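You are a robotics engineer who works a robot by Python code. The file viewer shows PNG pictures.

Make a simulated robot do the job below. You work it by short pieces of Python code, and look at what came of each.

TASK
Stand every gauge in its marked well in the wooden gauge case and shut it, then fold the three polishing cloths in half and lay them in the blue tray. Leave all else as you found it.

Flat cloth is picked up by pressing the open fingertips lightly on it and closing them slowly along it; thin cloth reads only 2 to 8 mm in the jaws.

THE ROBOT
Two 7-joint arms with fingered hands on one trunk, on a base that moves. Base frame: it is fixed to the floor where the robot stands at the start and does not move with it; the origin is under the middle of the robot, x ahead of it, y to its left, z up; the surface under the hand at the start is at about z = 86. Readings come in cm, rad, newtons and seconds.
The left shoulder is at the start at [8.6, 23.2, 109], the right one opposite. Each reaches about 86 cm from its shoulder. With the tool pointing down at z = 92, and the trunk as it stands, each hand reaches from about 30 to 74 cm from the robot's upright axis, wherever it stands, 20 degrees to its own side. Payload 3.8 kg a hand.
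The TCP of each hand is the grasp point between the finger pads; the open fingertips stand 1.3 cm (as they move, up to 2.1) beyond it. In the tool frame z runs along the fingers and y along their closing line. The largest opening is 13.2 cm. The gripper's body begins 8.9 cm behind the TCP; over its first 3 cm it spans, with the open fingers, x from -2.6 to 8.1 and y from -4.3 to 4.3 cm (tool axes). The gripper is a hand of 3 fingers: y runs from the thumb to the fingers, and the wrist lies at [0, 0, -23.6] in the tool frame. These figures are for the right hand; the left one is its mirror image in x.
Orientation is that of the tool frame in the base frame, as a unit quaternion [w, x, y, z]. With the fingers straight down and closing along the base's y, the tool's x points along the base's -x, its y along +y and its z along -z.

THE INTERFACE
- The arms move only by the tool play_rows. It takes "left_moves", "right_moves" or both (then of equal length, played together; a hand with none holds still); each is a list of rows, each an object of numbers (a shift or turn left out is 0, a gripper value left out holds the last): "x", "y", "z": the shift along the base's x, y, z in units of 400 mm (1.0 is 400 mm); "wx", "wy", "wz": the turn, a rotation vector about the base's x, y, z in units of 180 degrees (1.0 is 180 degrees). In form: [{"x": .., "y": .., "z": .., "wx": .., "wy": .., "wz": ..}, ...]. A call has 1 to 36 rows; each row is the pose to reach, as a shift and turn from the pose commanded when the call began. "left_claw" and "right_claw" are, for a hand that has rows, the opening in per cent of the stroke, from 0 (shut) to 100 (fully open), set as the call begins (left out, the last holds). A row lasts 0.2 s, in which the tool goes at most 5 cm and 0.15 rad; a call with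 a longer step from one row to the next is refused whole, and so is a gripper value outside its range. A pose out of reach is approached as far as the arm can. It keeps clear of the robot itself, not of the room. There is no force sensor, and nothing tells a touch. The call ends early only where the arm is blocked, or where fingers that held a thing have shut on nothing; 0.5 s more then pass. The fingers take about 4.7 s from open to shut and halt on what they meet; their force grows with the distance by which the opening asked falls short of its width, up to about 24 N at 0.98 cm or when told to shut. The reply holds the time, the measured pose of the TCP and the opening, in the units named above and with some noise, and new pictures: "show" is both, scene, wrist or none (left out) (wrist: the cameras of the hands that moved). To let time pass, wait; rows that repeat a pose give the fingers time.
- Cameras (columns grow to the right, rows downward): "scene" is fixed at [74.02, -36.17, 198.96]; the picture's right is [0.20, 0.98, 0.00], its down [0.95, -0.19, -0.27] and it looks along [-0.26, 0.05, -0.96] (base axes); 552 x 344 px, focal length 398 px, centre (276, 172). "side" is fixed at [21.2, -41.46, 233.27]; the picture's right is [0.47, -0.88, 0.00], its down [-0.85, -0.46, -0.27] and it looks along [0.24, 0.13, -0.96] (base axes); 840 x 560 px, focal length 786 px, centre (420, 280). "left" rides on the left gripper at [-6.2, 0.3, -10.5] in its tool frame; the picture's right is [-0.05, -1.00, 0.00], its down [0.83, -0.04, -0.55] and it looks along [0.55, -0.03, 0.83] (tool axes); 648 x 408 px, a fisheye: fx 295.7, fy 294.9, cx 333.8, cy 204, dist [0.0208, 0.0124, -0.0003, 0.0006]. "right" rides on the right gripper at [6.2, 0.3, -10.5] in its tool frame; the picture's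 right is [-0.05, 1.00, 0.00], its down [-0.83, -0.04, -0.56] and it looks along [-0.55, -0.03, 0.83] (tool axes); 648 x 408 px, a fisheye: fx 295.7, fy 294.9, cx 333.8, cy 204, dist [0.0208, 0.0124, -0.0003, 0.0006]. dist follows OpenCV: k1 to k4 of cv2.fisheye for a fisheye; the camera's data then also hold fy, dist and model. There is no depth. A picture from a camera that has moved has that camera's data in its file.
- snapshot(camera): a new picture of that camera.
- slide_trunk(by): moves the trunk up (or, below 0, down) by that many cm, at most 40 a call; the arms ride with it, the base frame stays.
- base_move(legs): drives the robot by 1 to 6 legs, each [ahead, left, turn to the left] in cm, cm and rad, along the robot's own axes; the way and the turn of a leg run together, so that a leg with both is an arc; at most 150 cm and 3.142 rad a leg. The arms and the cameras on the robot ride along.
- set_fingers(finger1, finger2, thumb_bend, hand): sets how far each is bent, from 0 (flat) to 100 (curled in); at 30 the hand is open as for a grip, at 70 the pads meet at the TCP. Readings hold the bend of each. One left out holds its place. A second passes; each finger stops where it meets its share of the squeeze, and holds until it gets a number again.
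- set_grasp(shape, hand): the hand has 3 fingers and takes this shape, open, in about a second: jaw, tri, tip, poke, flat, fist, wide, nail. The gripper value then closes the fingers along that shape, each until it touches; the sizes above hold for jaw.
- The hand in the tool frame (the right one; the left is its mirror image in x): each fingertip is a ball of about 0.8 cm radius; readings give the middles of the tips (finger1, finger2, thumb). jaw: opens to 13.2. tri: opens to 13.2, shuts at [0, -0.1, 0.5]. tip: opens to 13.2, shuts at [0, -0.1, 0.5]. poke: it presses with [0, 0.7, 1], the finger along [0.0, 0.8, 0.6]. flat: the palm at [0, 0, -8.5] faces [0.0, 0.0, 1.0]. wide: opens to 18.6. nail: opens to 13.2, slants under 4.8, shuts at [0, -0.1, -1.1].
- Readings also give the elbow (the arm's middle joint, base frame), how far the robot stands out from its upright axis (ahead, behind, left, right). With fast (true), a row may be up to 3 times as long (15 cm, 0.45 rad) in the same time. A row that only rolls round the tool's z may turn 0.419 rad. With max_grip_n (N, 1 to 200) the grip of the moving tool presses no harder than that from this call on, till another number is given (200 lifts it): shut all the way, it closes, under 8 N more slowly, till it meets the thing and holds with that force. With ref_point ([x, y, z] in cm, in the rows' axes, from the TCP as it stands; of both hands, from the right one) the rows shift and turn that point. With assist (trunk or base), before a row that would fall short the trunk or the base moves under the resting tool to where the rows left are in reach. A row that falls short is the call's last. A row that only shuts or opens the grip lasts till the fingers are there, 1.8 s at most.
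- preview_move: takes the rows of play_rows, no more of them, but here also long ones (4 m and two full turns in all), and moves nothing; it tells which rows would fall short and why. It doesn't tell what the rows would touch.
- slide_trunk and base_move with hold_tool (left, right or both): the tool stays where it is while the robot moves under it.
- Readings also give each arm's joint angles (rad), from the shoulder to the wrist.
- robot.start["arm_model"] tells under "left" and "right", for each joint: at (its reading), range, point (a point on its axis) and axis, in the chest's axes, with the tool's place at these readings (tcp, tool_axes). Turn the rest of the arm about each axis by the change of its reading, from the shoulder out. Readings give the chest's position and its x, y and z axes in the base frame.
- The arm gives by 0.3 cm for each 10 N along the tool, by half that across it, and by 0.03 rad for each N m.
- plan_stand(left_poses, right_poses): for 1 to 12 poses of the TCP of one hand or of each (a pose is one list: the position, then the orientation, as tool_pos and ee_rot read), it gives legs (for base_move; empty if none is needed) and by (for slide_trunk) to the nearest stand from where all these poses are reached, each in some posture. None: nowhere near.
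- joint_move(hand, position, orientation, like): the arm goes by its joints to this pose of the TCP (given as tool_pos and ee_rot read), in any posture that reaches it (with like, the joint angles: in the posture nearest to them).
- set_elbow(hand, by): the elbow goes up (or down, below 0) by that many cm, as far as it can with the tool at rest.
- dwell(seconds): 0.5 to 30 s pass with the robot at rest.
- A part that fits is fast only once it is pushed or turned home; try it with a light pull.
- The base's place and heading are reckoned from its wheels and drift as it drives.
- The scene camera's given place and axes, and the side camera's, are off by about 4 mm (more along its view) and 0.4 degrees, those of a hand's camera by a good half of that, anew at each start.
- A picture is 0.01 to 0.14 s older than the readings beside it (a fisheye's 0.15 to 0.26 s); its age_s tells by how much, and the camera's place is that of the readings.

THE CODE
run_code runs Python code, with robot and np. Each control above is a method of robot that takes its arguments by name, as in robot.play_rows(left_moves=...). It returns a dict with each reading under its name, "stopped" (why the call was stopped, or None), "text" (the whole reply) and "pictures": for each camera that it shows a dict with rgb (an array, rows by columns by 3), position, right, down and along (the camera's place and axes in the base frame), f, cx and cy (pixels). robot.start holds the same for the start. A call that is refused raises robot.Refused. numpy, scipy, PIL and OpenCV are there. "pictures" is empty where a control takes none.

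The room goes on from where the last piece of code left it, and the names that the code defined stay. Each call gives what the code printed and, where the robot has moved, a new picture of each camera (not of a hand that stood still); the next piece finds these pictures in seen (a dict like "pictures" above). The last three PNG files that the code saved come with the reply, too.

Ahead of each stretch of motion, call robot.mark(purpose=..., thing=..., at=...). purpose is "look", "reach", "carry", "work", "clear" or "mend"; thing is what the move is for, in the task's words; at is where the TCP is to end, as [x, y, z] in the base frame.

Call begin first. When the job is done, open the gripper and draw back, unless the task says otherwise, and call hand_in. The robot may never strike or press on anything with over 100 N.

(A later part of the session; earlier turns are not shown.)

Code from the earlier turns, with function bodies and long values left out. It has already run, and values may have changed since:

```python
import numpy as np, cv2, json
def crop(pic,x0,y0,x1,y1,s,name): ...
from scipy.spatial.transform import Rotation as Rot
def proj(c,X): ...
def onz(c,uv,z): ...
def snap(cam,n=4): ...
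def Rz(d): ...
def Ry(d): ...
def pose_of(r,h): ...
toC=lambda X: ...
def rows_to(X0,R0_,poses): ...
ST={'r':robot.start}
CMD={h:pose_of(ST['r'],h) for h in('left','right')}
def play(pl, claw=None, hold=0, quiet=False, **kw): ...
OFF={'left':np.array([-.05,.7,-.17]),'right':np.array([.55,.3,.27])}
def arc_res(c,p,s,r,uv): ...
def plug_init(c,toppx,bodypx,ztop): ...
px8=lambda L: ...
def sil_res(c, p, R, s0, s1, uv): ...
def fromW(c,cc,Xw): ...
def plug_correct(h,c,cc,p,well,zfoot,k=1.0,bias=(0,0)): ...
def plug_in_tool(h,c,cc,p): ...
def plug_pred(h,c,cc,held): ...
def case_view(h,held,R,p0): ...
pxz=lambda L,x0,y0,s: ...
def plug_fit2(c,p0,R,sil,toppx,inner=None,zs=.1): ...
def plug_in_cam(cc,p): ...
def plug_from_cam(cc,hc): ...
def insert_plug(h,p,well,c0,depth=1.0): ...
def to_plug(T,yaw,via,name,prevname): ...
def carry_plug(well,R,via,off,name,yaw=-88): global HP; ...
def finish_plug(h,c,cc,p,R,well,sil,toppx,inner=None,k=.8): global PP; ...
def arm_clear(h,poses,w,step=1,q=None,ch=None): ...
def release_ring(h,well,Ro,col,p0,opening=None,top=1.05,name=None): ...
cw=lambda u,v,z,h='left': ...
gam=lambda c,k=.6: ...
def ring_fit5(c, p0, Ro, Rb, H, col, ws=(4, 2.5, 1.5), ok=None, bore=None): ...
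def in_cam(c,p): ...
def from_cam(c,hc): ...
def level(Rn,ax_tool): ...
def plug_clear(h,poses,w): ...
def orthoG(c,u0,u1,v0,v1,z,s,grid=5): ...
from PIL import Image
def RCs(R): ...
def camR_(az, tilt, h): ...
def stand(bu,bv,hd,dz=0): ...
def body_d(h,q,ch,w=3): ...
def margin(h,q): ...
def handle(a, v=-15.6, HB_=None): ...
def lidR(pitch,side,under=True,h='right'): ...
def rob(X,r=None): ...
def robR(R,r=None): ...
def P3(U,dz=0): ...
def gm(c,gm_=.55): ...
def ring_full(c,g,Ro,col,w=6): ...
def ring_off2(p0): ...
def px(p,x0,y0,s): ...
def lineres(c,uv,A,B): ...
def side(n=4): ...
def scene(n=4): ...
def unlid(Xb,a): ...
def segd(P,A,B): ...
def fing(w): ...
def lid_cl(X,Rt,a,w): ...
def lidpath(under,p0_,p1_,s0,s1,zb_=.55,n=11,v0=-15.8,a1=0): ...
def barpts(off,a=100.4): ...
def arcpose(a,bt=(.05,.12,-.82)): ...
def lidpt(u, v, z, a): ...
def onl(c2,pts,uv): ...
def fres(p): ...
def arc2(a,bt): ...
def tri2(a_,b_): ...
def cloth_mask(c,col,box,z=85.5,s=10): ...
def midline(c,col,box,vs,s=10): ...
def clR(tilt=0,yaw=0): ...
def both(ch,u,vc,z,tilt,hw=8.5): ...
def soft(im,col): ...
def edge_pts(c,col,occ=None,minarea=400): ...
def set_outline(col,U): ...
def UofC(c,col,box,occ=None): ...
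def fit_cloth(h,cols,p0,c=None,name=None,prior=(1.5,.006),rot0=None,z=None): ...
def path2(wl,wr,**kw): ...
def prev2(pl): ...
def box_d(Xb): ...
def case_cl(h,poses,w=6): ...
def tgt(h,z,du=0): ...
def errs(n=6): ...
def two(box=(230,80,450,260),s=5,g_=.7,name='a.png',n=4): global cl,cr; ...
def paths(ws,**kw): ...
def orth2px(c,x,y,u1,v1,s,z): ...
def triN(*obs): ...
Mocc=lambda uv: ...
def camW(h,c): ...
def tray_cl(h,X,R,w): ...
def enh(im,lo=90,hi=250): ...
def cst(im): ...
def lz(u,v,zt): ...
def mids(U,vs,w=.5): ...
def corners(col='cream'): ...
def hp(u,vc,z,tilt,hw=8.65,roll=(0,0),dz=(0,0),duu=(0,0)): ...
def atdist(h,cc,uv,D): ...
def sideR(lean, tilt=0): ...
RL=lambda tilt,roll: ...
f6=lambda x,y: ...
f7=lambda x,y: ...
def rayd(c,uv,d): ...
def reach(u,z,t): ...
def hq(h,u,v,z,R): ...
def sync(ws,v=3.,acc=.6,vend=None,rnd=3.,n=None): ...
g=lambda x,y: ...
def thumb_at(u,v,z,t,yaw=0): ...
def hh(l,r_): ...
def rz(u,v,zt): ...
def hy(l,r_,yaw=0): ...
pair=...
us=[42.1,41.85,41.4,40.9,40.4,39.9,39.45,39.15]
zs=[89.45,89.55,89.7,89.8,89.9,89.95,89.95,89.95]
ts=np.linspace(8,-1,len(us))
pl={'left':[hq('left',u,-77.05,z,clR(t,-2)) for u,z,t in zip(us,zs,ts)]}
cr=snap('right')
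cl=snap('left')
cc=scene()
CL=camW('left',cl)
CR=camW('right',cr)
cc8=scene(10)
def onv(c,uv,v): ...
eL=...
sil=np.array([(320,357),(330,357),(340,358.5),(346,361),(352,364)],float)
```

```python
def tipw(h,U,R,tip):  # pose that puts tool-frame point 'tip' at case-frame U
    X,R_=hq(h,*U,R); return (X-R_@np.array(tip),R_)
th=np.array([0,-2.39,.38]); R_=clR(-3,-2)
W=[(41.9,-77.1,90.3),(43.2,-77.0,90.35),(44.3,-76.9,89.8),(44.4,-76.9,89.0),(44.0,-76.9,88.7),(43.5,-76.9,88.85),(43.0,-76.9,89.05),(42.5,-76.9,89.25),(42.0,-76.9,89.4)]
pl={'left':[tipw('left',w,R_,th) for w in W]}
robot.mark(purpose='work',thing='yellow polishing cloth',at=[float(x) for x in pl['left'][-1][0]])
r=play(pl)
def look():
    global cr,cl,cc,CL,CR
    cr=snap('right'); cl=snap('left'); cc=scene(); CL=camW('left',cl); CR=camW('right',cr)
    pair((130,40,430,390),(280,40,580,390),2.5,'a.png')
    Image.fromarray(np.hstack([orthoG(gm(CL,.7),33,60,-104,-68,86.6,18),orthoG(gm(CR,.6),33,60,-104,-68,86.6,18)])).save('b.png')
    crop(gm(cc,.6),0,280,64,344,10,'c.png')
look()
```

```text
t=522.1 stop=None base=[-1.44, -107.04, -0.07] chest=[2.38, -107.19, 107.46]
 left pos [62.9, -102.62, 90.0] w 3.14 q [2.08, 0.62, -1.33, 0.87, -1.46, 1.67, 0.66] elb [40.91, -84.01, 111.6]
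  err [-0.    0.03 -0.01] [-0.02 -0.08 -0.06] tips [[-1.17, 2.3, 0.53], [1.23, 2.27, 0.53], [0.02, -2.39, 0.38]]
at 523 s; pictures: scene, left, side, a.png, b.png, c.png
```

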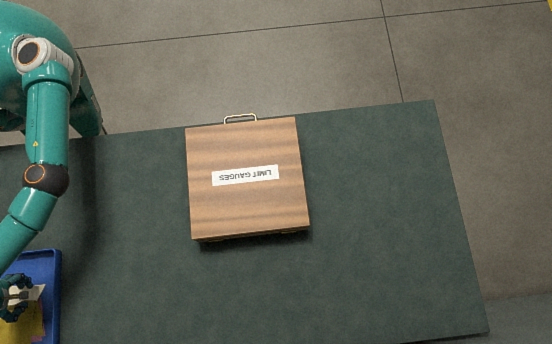

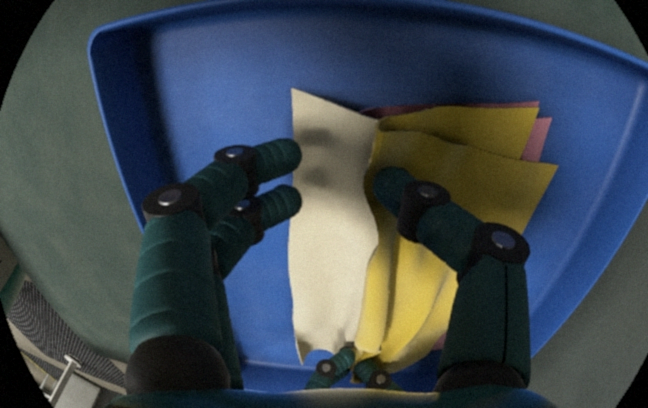

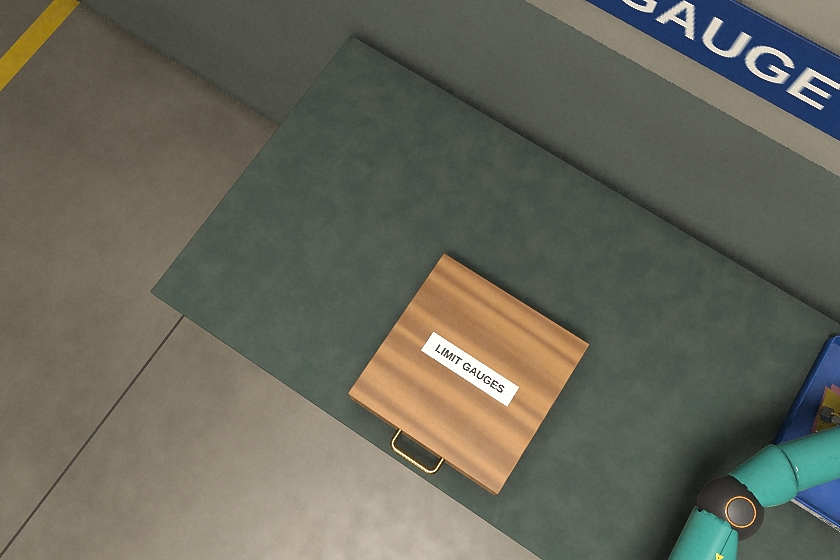

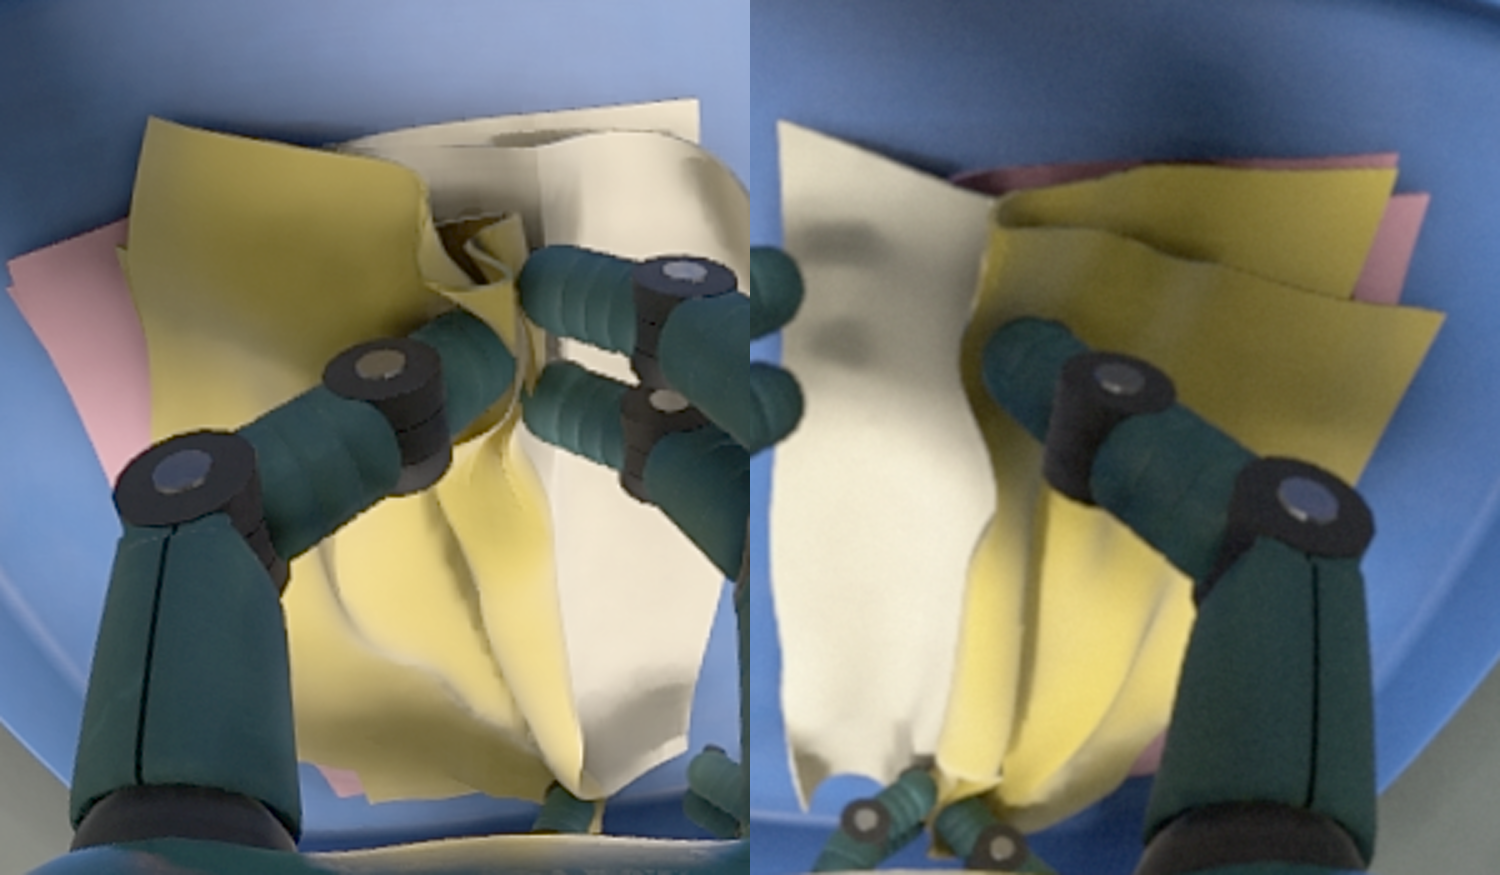

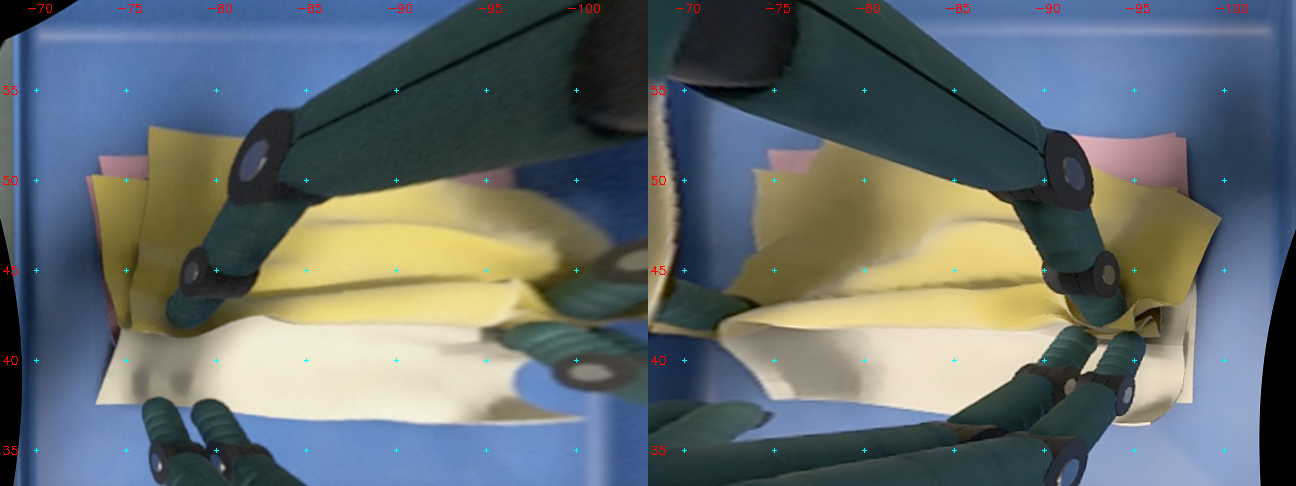

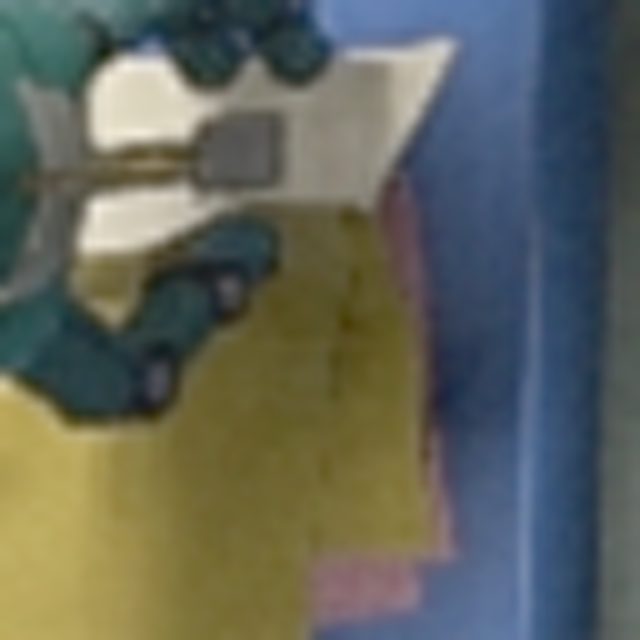

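```python
seenT={}
def scan(o,d=0):
    if isinstance(o,dict):
        for h in ('left','right'):
            if h+'_fingertips' in o and o.get(h+'_shape')=='jaw':
                for b,t in zip(o[h+'_bend'],o[h+'_fingertips']): seenT[(round(b),round(abs(t[1]),1))]=(round(t[1],2),round(t[2],2))
        if d<3:
            for k,v in list(o.items()):
                if isinstance(v,(dict,list,tuple)): scan(v,d+1)
    elif isinstance(o,(list,tuple)) and d<3 and len(o)<200:
        for v in o:
            if isinstance(v,(dict,list,tuple)): scan(v,d+1)
for k,v in list(globals().items()):
    if not k.startswith('__') and k!='seenT': scan(v)
scan(robot.start)
print(sorted((k[0],v) for k,v in seenT.items() if v[0]>0))
print(sorted((k[0],v) for k,v in seenT.items() if v[0]<0))
def Rx(d): return Rot.from_euler('x',d,degrees=True).as_matrix()
def clRR(tilt,yaw,roll): return RCs(Rz(yaw)@Rx(-roll)@Ry(-tilt)@np.array([[0,-1,0],[-1,0,0],[0,0,-1.]]).T)
for tilt,y in ((0,2.3),(4,2.3),(7,2.3),(10,2.3),(0,.8),(4,.8)):
    R_=clRR(tilt,0,7); P=tipw('left',(46.2,-74.3,87.3),R_,(-1.2,y,.5))
    print(tilt,y,toC(P[0]+OFF['left']+R_@np.array([0,0,-23.6])).round(1),robot.preview_move(left_moves=rows_to(*CMD['left'],[P]))['text'].split('fingertips')[0][:300])
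```

```text
[(30, (7.39, 0.56)), (39, (5.92, 0.59)), (52, (3.79, 0.53)), (61, (2.27, 0.53)), (70, (0.76, 0.35)), (71, (0.77, 0.45))]
[(30, (-7.53, 0.42)), (40, (-5.96, 0.41)), (52, (-3.87, 0.46)), (60, (-2.39, 0.38)), (69, (-0.81, 0.28))]
0 2.3 [ 48.5 -72.6 111.4] left hand would fall short: row 1 (row 1: the arm is stretched; short by 3.8 cm and 0.052 rad; no clear posture reaches the last pose from here; it does with the base 10.0 cm ahead and 0.0 to the left; it does with the tool turned by [-0.035, -0.524, 0.07] rad about the base axes; with assist the ro
4 2.3 [ 46.8 -72.5 111.5] left hand would fall short: row 1 (row 1: the arm is stretched; short by 2.2 cm and 0.035 rad; no clear posture reaches the last pose from here; it does with the base 10.0 cm ahead and 0.0 to the left; it does with the tool turned by [-0.017, -0.262, 0.035] rad about the base axes; with assist the r
7 2.3 [ 45.5 -72.5 111.5] every row is in reach
left 
10 2.3 [ 44.3 -72.5 111.4] every row is in reach
left 
0 0.8 [ 47.  -72.6 111.4] left hand would fall short: row 1 (row 1: the arm is stretched; short by 2.1 cm and 0.035 rad; no clear posture reaches the last pose from here; it does with the base 10.0 cm ahead and 0.0 to the left; it does with the tool turned by [-0.017, -0.262, 0.035] rad about the base axes; with assist the r
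4 0.8 [ 45.3 -72.6 111.4] every row is in reach
left
at 527 s; pictures: scene, side
```

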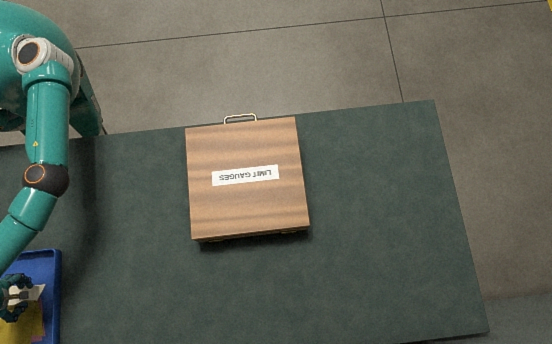

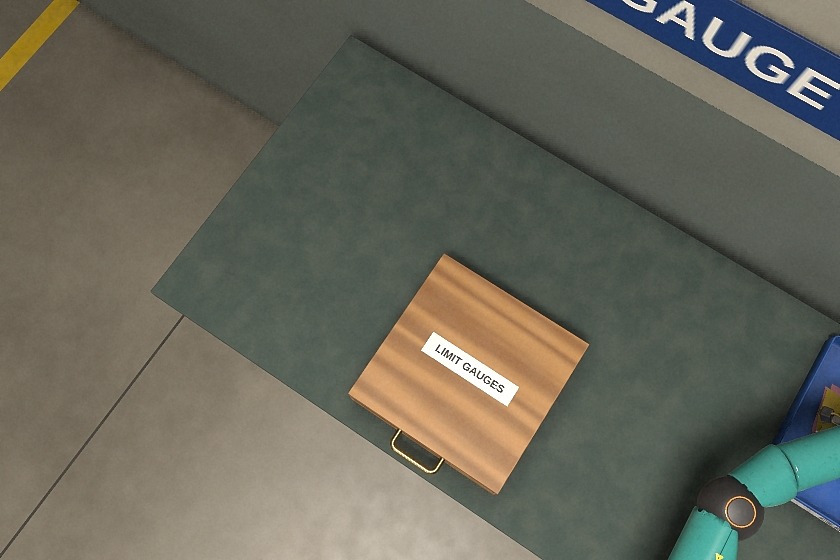

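```python
tA=np.array([-1.17,2.3,.53]); tB=np.array([1.23,2.27,.53])
RA=clRR(6,0,15.5)
def tipU(P,t,h='left'): return toC(P[0]+OFF[h]+P[1]@np.asarray(t)).round(2)
PA=tipw('left',(46.1,-74.25,87.2),RA,tA); print(tipU(PA,tA),tipU(PA,tB),tipU(PA,th),tipU(PA,(0,0,-23.6)))
wa={'left':tipw('left',(37.8,-75.6,90.9),clRR(-2,-2,2),tA)}
wb={'left':tipw('left',(44.3,-74.4,90.7),clRR(4,0,13),tA)}
wc={'left':tipw('left',(46.1,-74.25,88.5),RA,tA)}
pl=sync([wa,wb,wc],v=1.8,acc=.45,vend=.3,rnd=1.5); print(len(pl['left']))
t=robot.preview_move(left_moves=rows_to(*CMD['left'],pl['left']+[PA]))['text'].split('fingertips')[0][:300]; print(t)
print(np.array([np.r_[tipU(P,tB),tipU(P,th)] for P in pl['left']]))
if 'every row is in reach' in t:
    robot.mark(purpose='reach',thing='yellow polishing cloth',at=[float(x) for x in PA[0]])
    r=play(pl)
    cr=snap('right'); cl=snap('left'); cc=scene(); CL=camW('left',cl); CR=camW('right',cr)
    pair((240,290,440,390),(210,110,410,210),4,'a.png')
    Image.fromarray(np.hstack([orthoG(gm(CL,.7),38,56,-84,-68,87.3,35,grid=2),orthoG(gm(CL,.7),38,56,-84,-68,86.3,35,grid=2)])).save('b.png')
```

```text
[ 46.1  -74.25  87.2 ] [ 46.13 -76.56  87.84] [ 50.75 -75.21  88.13] [ 45.87 -68.9  110.87]
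10
every row is in reach
left 
[[ 37.48 -77.98  90.    42.18 -76.91  89.91]
 [ 37.9  -77.97  90.76  42.6  -76.89  90.71]
 [ 39.1  -77.75  91.05  43.79 -76.65  91.05]
 [ 40.82 -77.42  91.11  45.5  -76.25  91.17]
 [ 42.53 -77.09  91.17  47.19 -75.85  91.3 ]
 [ 43.98 -76.81  91.16  48.62 -75.52  91.33]
 [ 44.91 -76.68  90.56  49.54 -75.36  90.78]
 [ 45.51 -76.62  89.86  50.14 -75.28  90.12]
 [ 45.92 -76.58  89.39  50.54 -75.23  89.66]
 [ 46.13 -76.56  89.14  50.75 -75.21  89.43]]
t=532.2 stop=None base=[-1.44, -107.03, -0.07] chest=[2.39, -107.17, 107.46]
 left pos [71.69, -101.69, 89.63] w 3.14 q [2.06, 0.48, -1.22, 0.31, -1.41, 1.48, 0.26] elb [40.8, -88.21, 110.21]
  err [-0.    0.05 -0.02] [ 0.12 -0.08 -0.14] tips [[-1.17, 2.3, 0.53], [1.23, 2.27, 0.53], [0.02, -2.39, 0.38]]
at 533 s; pictures: scene, left, side, a.png, b.png
```

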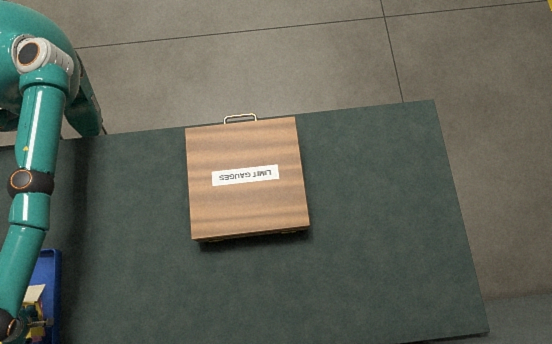

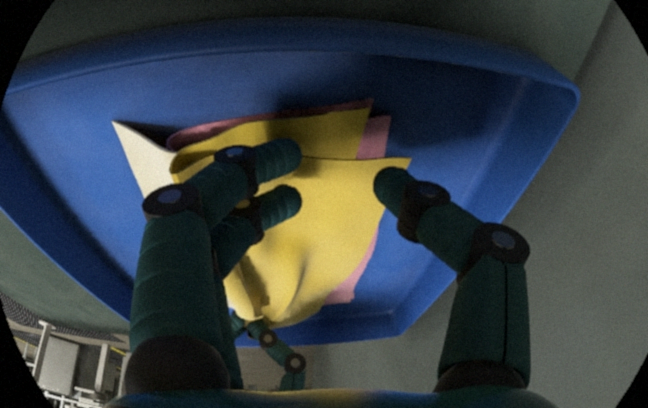

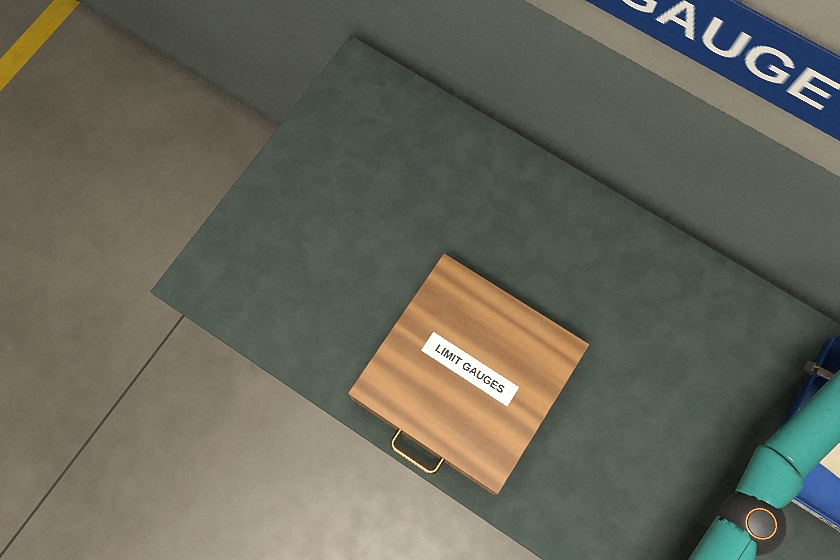

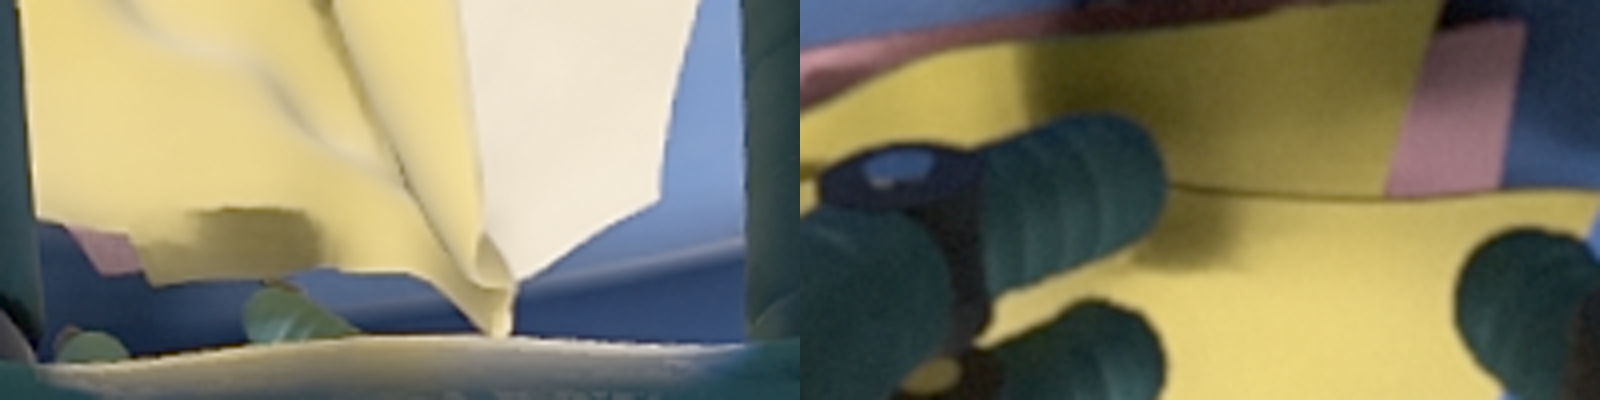

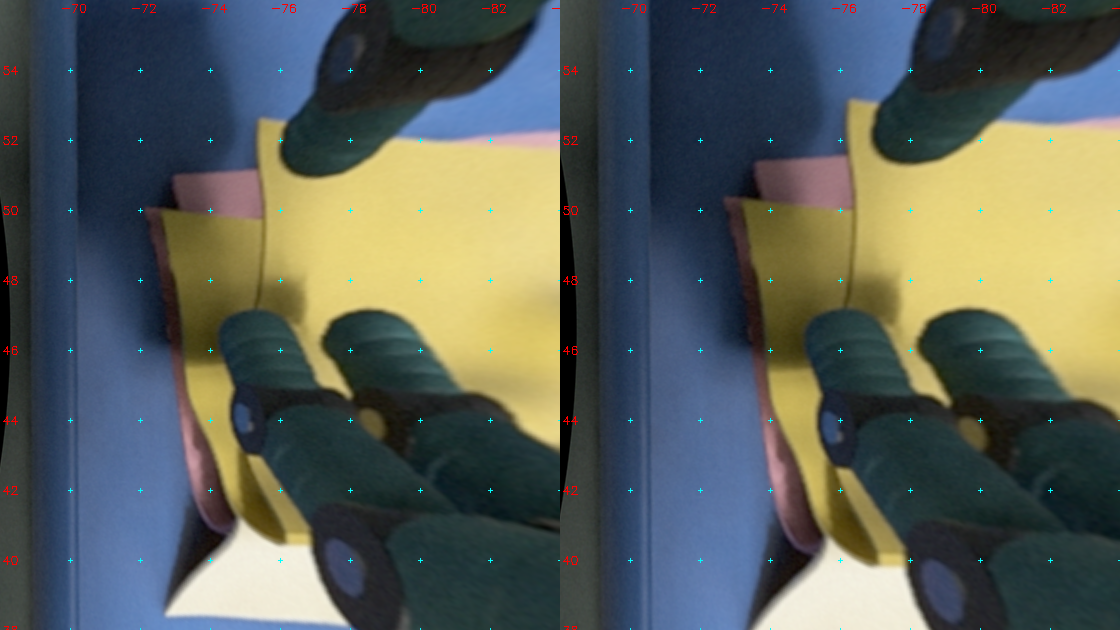

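```python
PA=tipw('left',(46.1,-74.35,87.2),RA,tA)
robot.mark(purpose='work',thing='yellow polishing cloth',at=[float(x) for x in PA[0]])
pl={'left':[tipw('left',(46.1,-74.32,z),RA,tA) for z in (88.0,87.6,87.35,87.2)]}
r=play(pl)
def look2(n1='a.png'):
    global cr,cl,cc,CL,CR
    cr=snap('right'); cl=snap('left'); CL=camW('left',cl); CR=camW('right',cr)
    pair((220,270,440,390),(150,80,450,200),3.2,n1)
    return orthoG(gm(CL,.7),36,56,-84,-68,86.5,30,grid=2)
o0=look2('c.png'); print(cl['r']['left_bend'])
```

```text
t=534.4 stop=None base=[-1.44, -107.04, -0.07] chest=[2.38, -107.19, 107.46]
 left pos [71.69, -101.81, 88.37] w 3.14 q [2.04, 0.49, -1.22, 0.34, -1.41, 1.45, 0.28] elb [40.81, -87.7, 109.49]
  err [0.   0.   0.02] [ 0.19 -0.18 -0.21] tips [[-1.17, 2.3, 0.53], [1.23, 2.27, 0.53], [0.02, -2.39, 0.38]]
Traceback (most recent call last):
  File "code250", line 10, in <module>
    o0=look2('c.png'); print(cl['r']['left_bend'])
                             ~~~~~~~^^^^^^^^^^^^^
KeyError: 'left_bend'
at 535 s; pictures: scene, left, side, c.png
```

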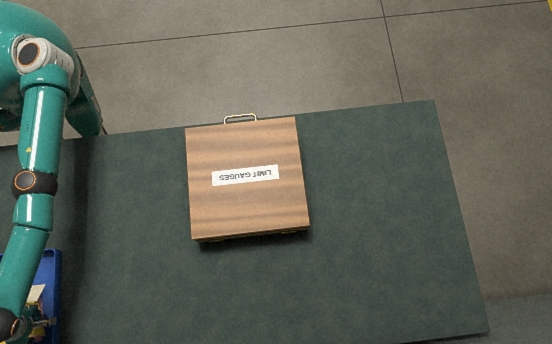

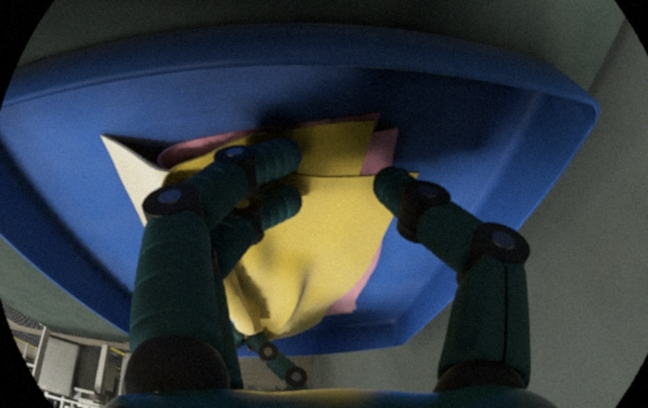

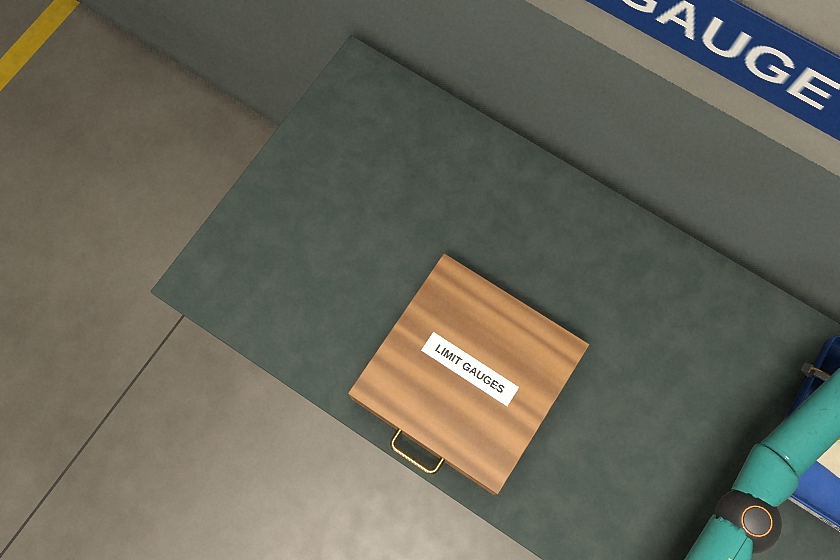

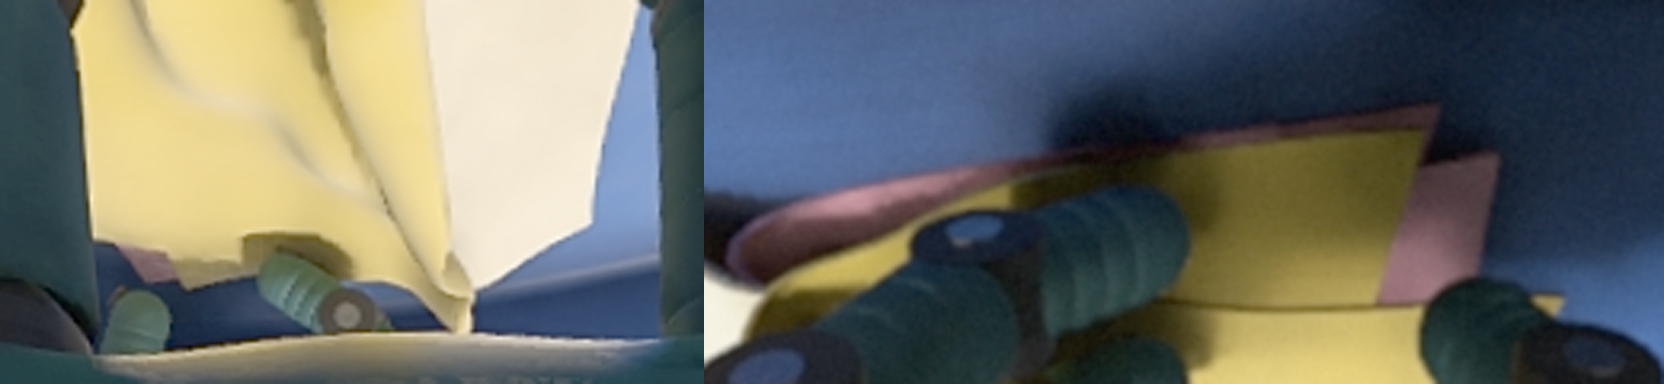

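```python
o0=orthoG(gm(CL,.7),36,56,-84,-68,86.5,30,grid=2)
r=robot.set_fingers(finger2=52,hand='left'); ST['r']=r
print(r['stopped'],r['left_bend'],r['left_fingertips'],r['left_tool_pos'])
o1=look2('a.png'); Image.fromarray(np.hstack([o0,o1])).save('b.png')
```

```text
None [61.0, 52.0, 60.0] [[-1.17, 2.3, 0.53], [1.26, 3.7, 0.42], [0.02, -2.39, 0.38]] [71.68, -101.82, 88.38]
at 540 s; pictures: scene, side, a.png, b.png
```

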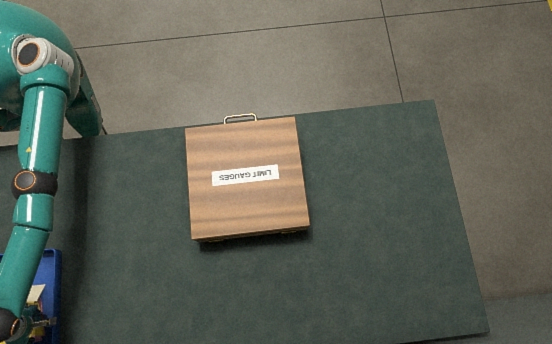

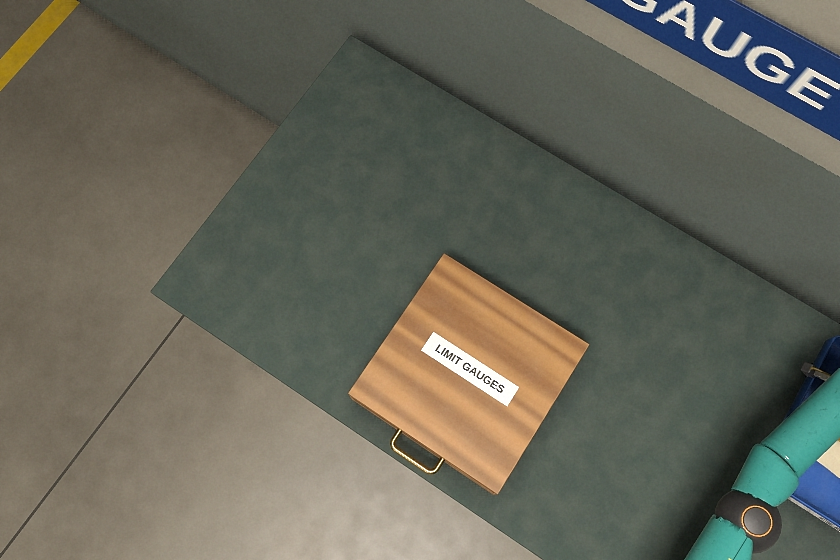

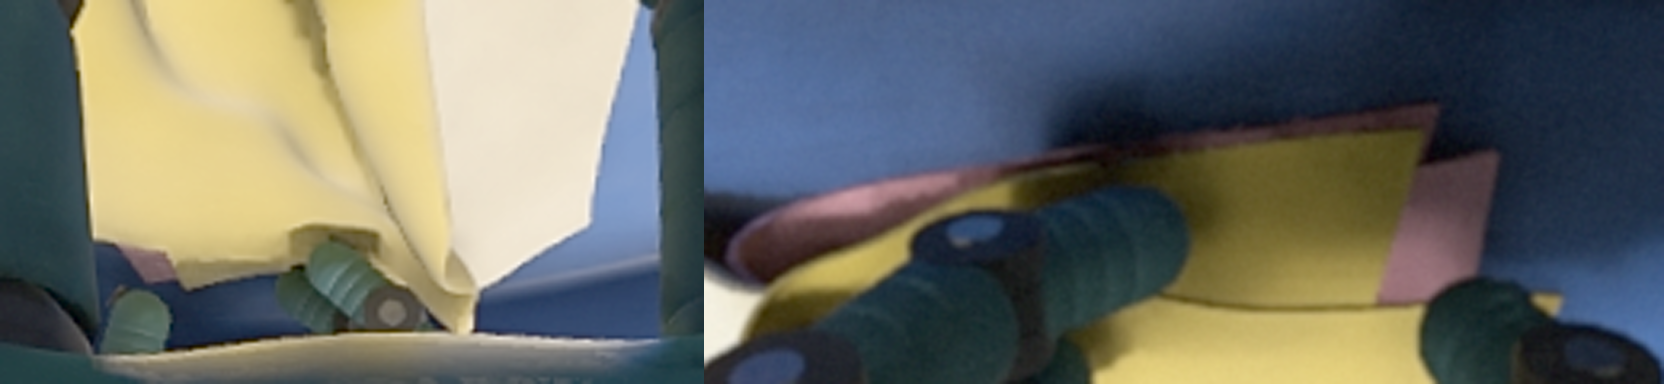

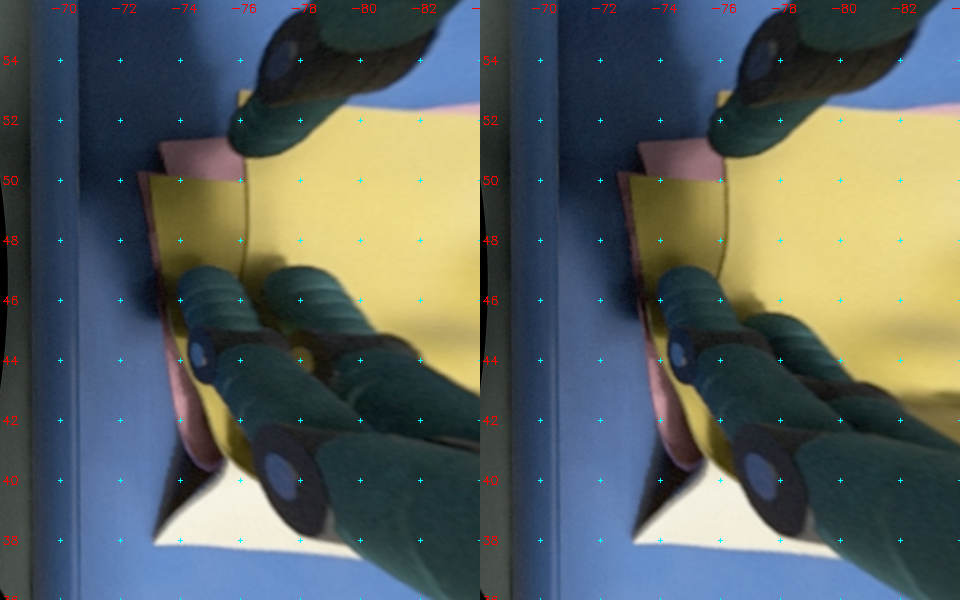

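```python
tB2=np.array([1.26,3.7,.42])
RA2=clRR(5.5,0,10.5); P2=tipw('left',(46.1,-74.32,87.05),RA2,tA); print(tipU(P2,tA),tipU(P2,tB2),tipU(P2,th))
pl=sync([{'left':P2}],n=4)
t=robot.preview_move(left_moves=rows_to(*CMD['left'],pl['left']))['text'].split('fingertips')[0][:300]; print(t)
if 'every row is in reach' in t:
    r=play(pl)
    o0=look2('a.png')
```

```text
[ 46.1  -74.32  87.05] [ 44.7  -76.71  87.47] [ 50.75 -75.36  87.85]
every row is in reach
left 
t=544.1 stop=None base=[-1.44, -107.04, -0.07] chest=[2.38, -107.2, 107.46]
 left pos [71.44, -101.83, 88.15] w 3.38 q [2.07, 0.4, -1.26, 0.19, -1.44, 1.48, 0.23] elb [40.3, -90.91, 109.8]
  err [-0.25  0.08  0.05] [-0.82  0.04  0.05] tips [[-1.17, 2.3, 0.53], [1.26, 3.7, 0.42], [0.02, -2.39, 0.38]]
at 545 s; pictures: scene, left, side, a.png
```

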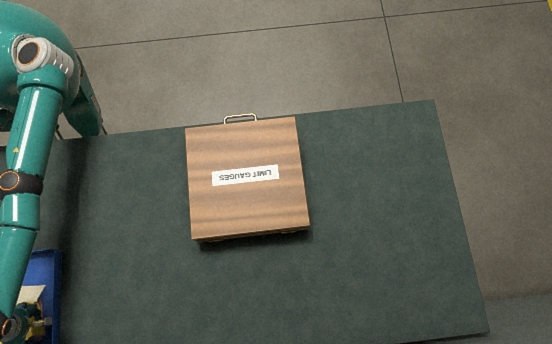

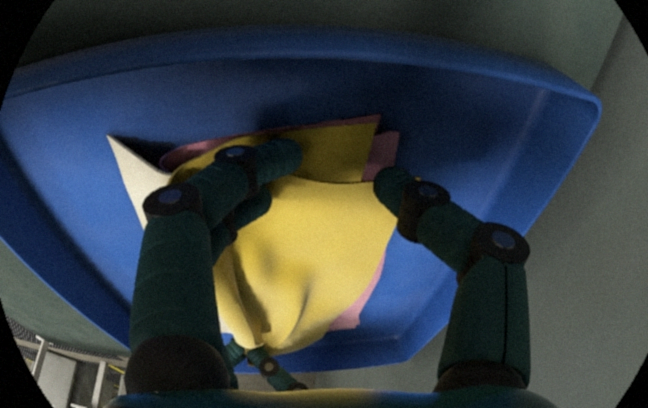

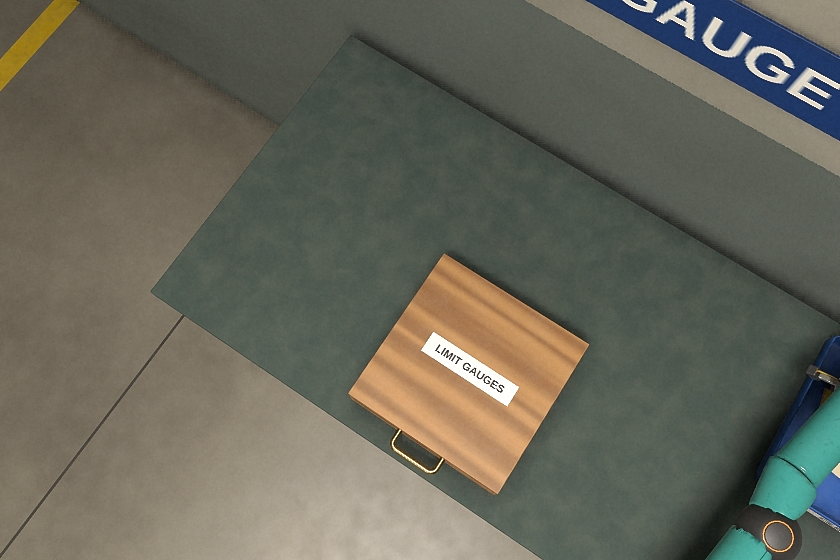

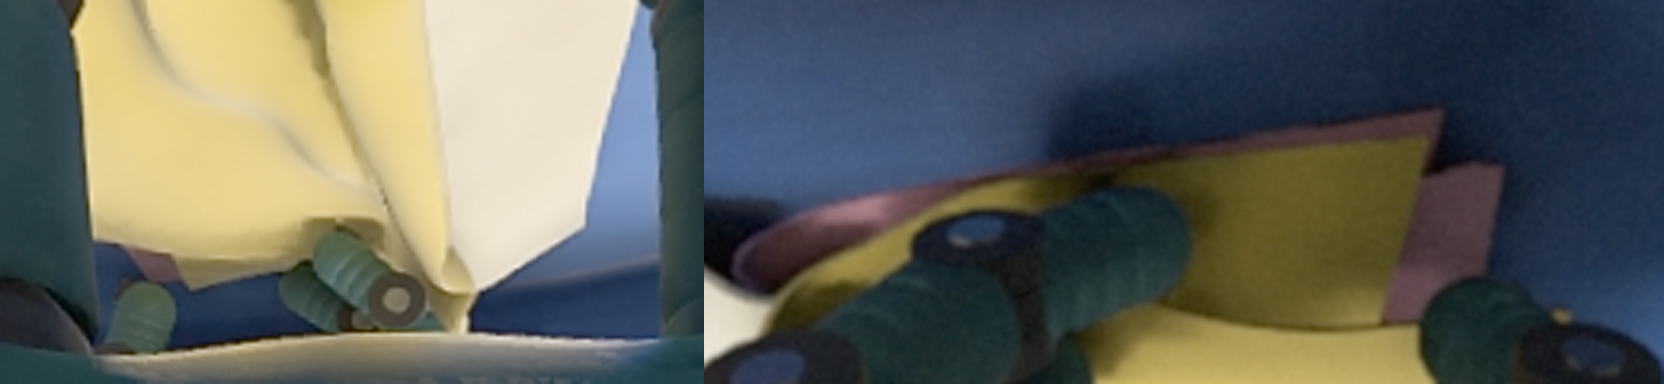

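```python
r=robot.set_fingers(finger2=43,hand='left'); ST['r']=r
print(r['stopped'],r['left_bend'],r['left_fingertips'],r['left_tool_pos'])
o1=look2('a.png'); Image.fromarray(np.hstack([o0,o1])).save('b.png')
```

```text
None [60.0, 45.0, 60.0] [[-1.2, 2.45, 0.49], [1.23, 4.91, 0.51], [0.02, -2.39, 0.38]] [71.45, -101.86, 88.17]
at 550 s; pictures: scene, side, a.png, b.png
```

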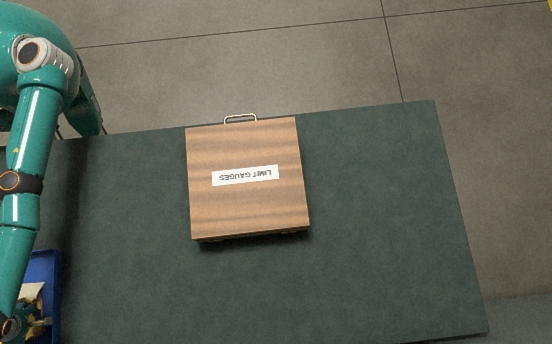

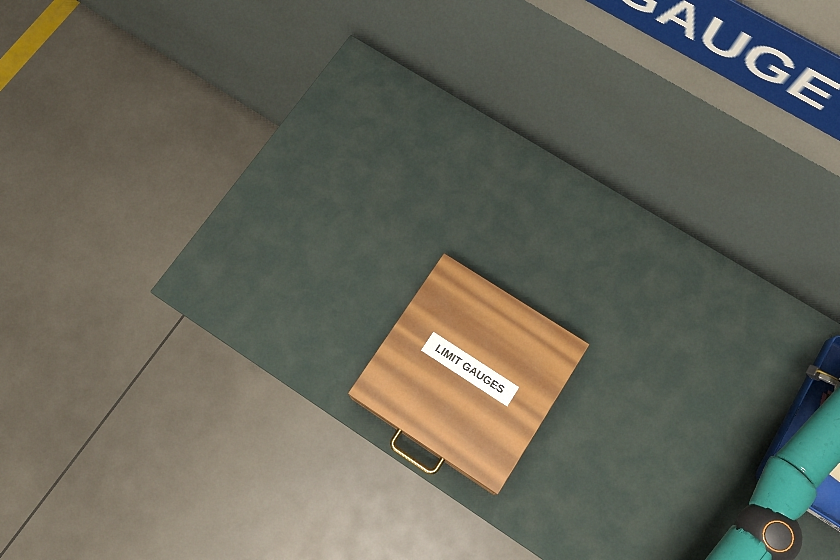

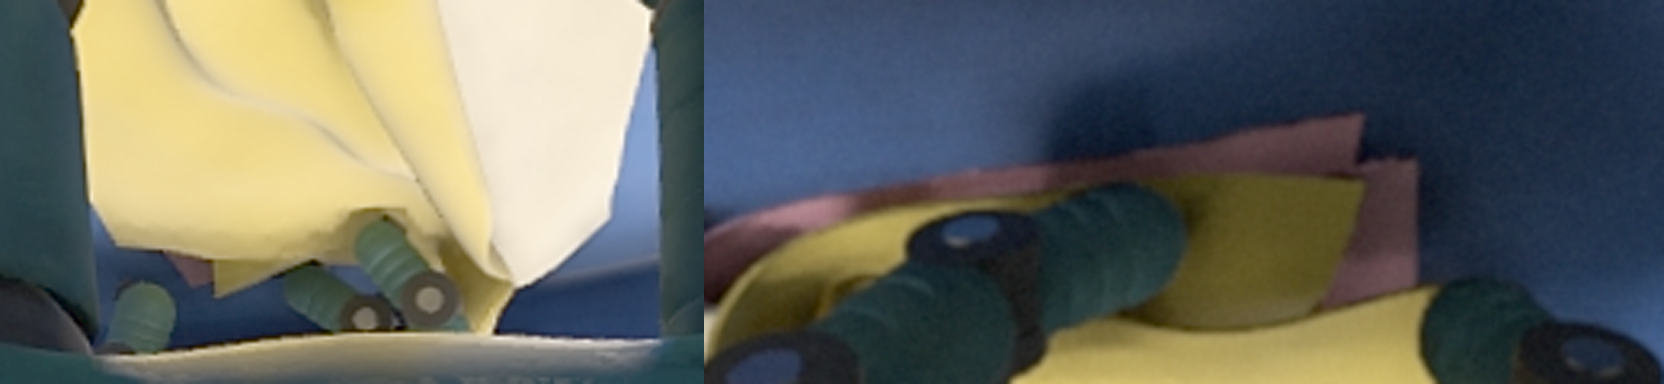

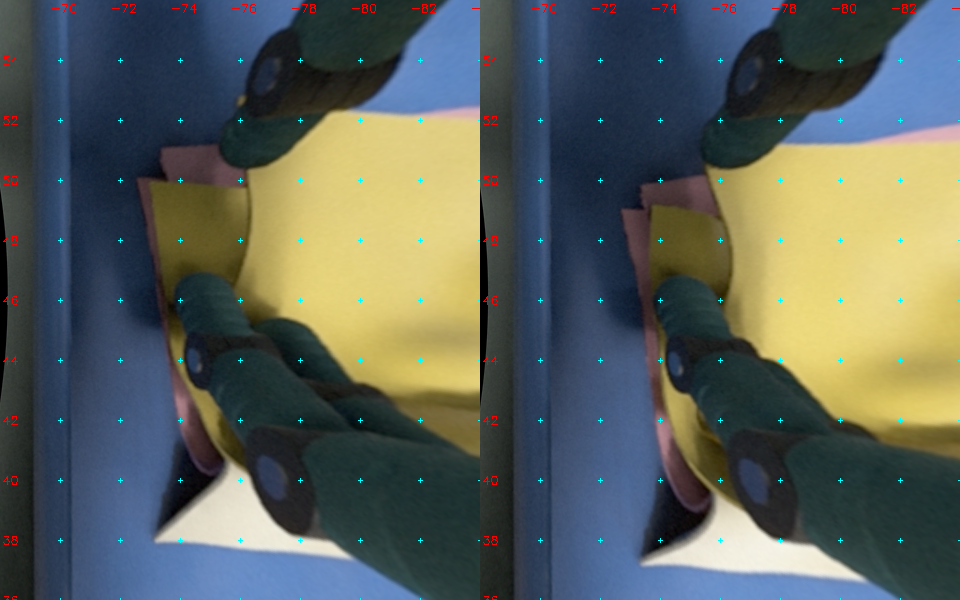

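```python
tA3=np.array([-1.2,2.45,.49]); tB3=np.array([1.23,4.91,.51])
Pm=pose_of(ST['r'],'left'); print('now',tipU(Pm,tA3),tipU(Pm,tB3),tipU(Pm,th))
RA3=clRR(6,0,21); P3=tipw('left',(45.75,-74.35,86.8),RA3,tA3); print(tipU(P3,tA3),tipU(P3,tB3),tipU(P3,th),tipU(P3,(-6.2,.3,-10.5)))
pl=sync([{'left':P3}],n=5)
t=robot.preview_move(left_moves=rows_to(*CMD['left'],pl['left']))['text'].split('fingertips')[0][:300]; print(t)
if 'every row is in reach' in t:
    r=play(pl)
    o0=look2('a.png')
```

```text
now [ 45.71 -74.28  87.12] [ 43.26 -76.71  87.34] [ 50.51 -75.34  87.93]
[ 45.75 -74.35  86.8 ] [ 43.31 -76.72  87.41] [ 50.55 -75.25  87.8 ] [ 46.74 -65.68  95.42]
every row is in reach
left 
t=554.0 stop=None base=[-1.44, -107.04, -0.07] chest=[2.36, -107.2, 107.39]
 left pos [71.26, -101.59, 88.13] w 3.28 q [1.98, 0.6, -1.21, 0.51, -1.32, 1.4, 0.33] elb [41.1, -83.7, 108.59]
  err [-0.24  0.17  0.11] [-0.49  0.06  0.3 ] tips [[-1.21, 2.19, 0.48], [1.19, 5.08, 0.48], [0.02, -2.39, 0.38]]
at 555 s; pictures: scene, left, side, a.png
```

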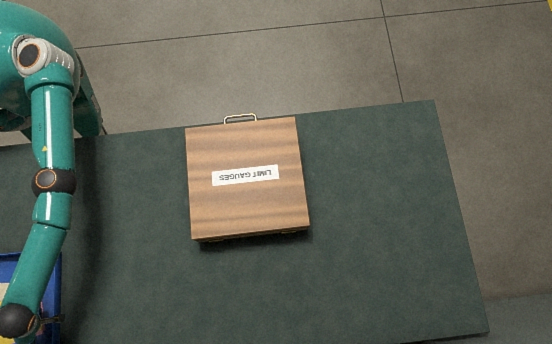

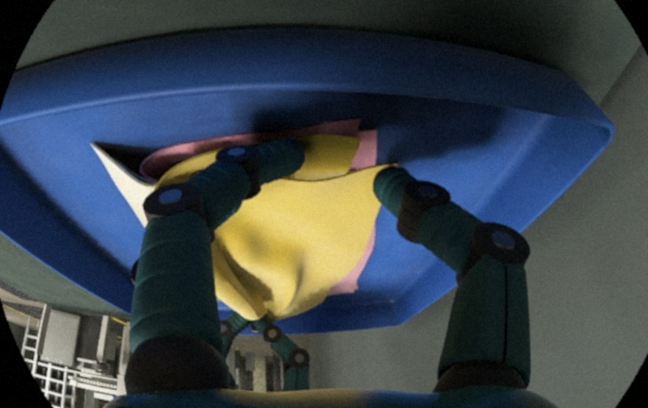

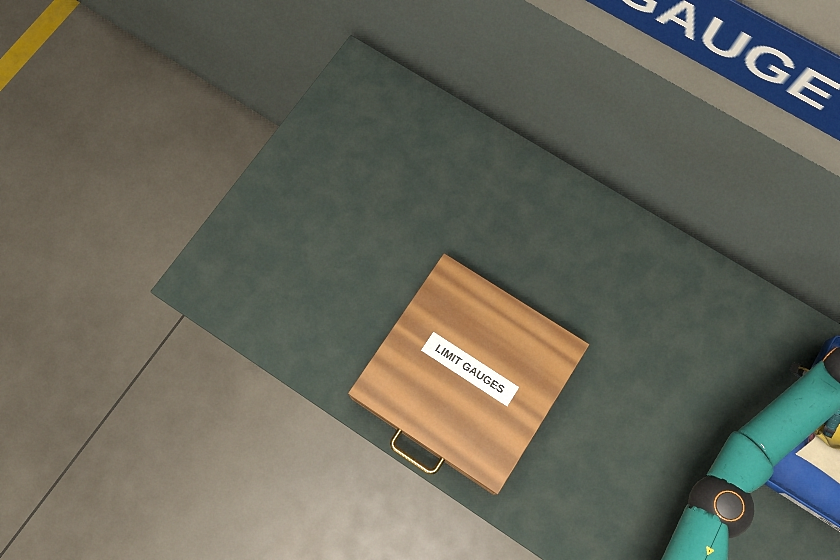

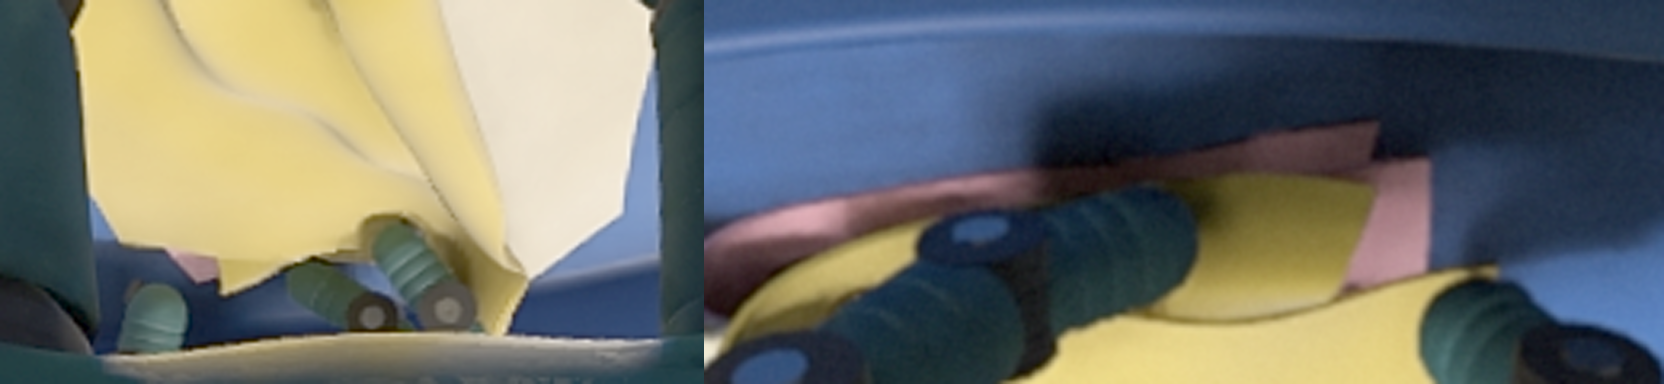

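```python
r=robot.set_fingers(finger2=35,hand='left'); ST['r']=r
print(r['stopped'],r['left_bend'],r['left_fingertips'],r['left_tool_pos'])
o1=look2('a.png'); Image.fromarray(np.hstack([o0,o1])).save('b.png')
crop(gm(cr,.7),130,60,450,390,3,'c.png')
```

```text
None [61.0, 38.0, 60.0] [[-1.25, 2.33, 0.46], [1.19, 5.99, 0.62], [0.02, -2.39, 0.38]] [71.28, -101.63, 88.17]
at 560 s; pictures: scene, side, a.png, b.png, c.png
```

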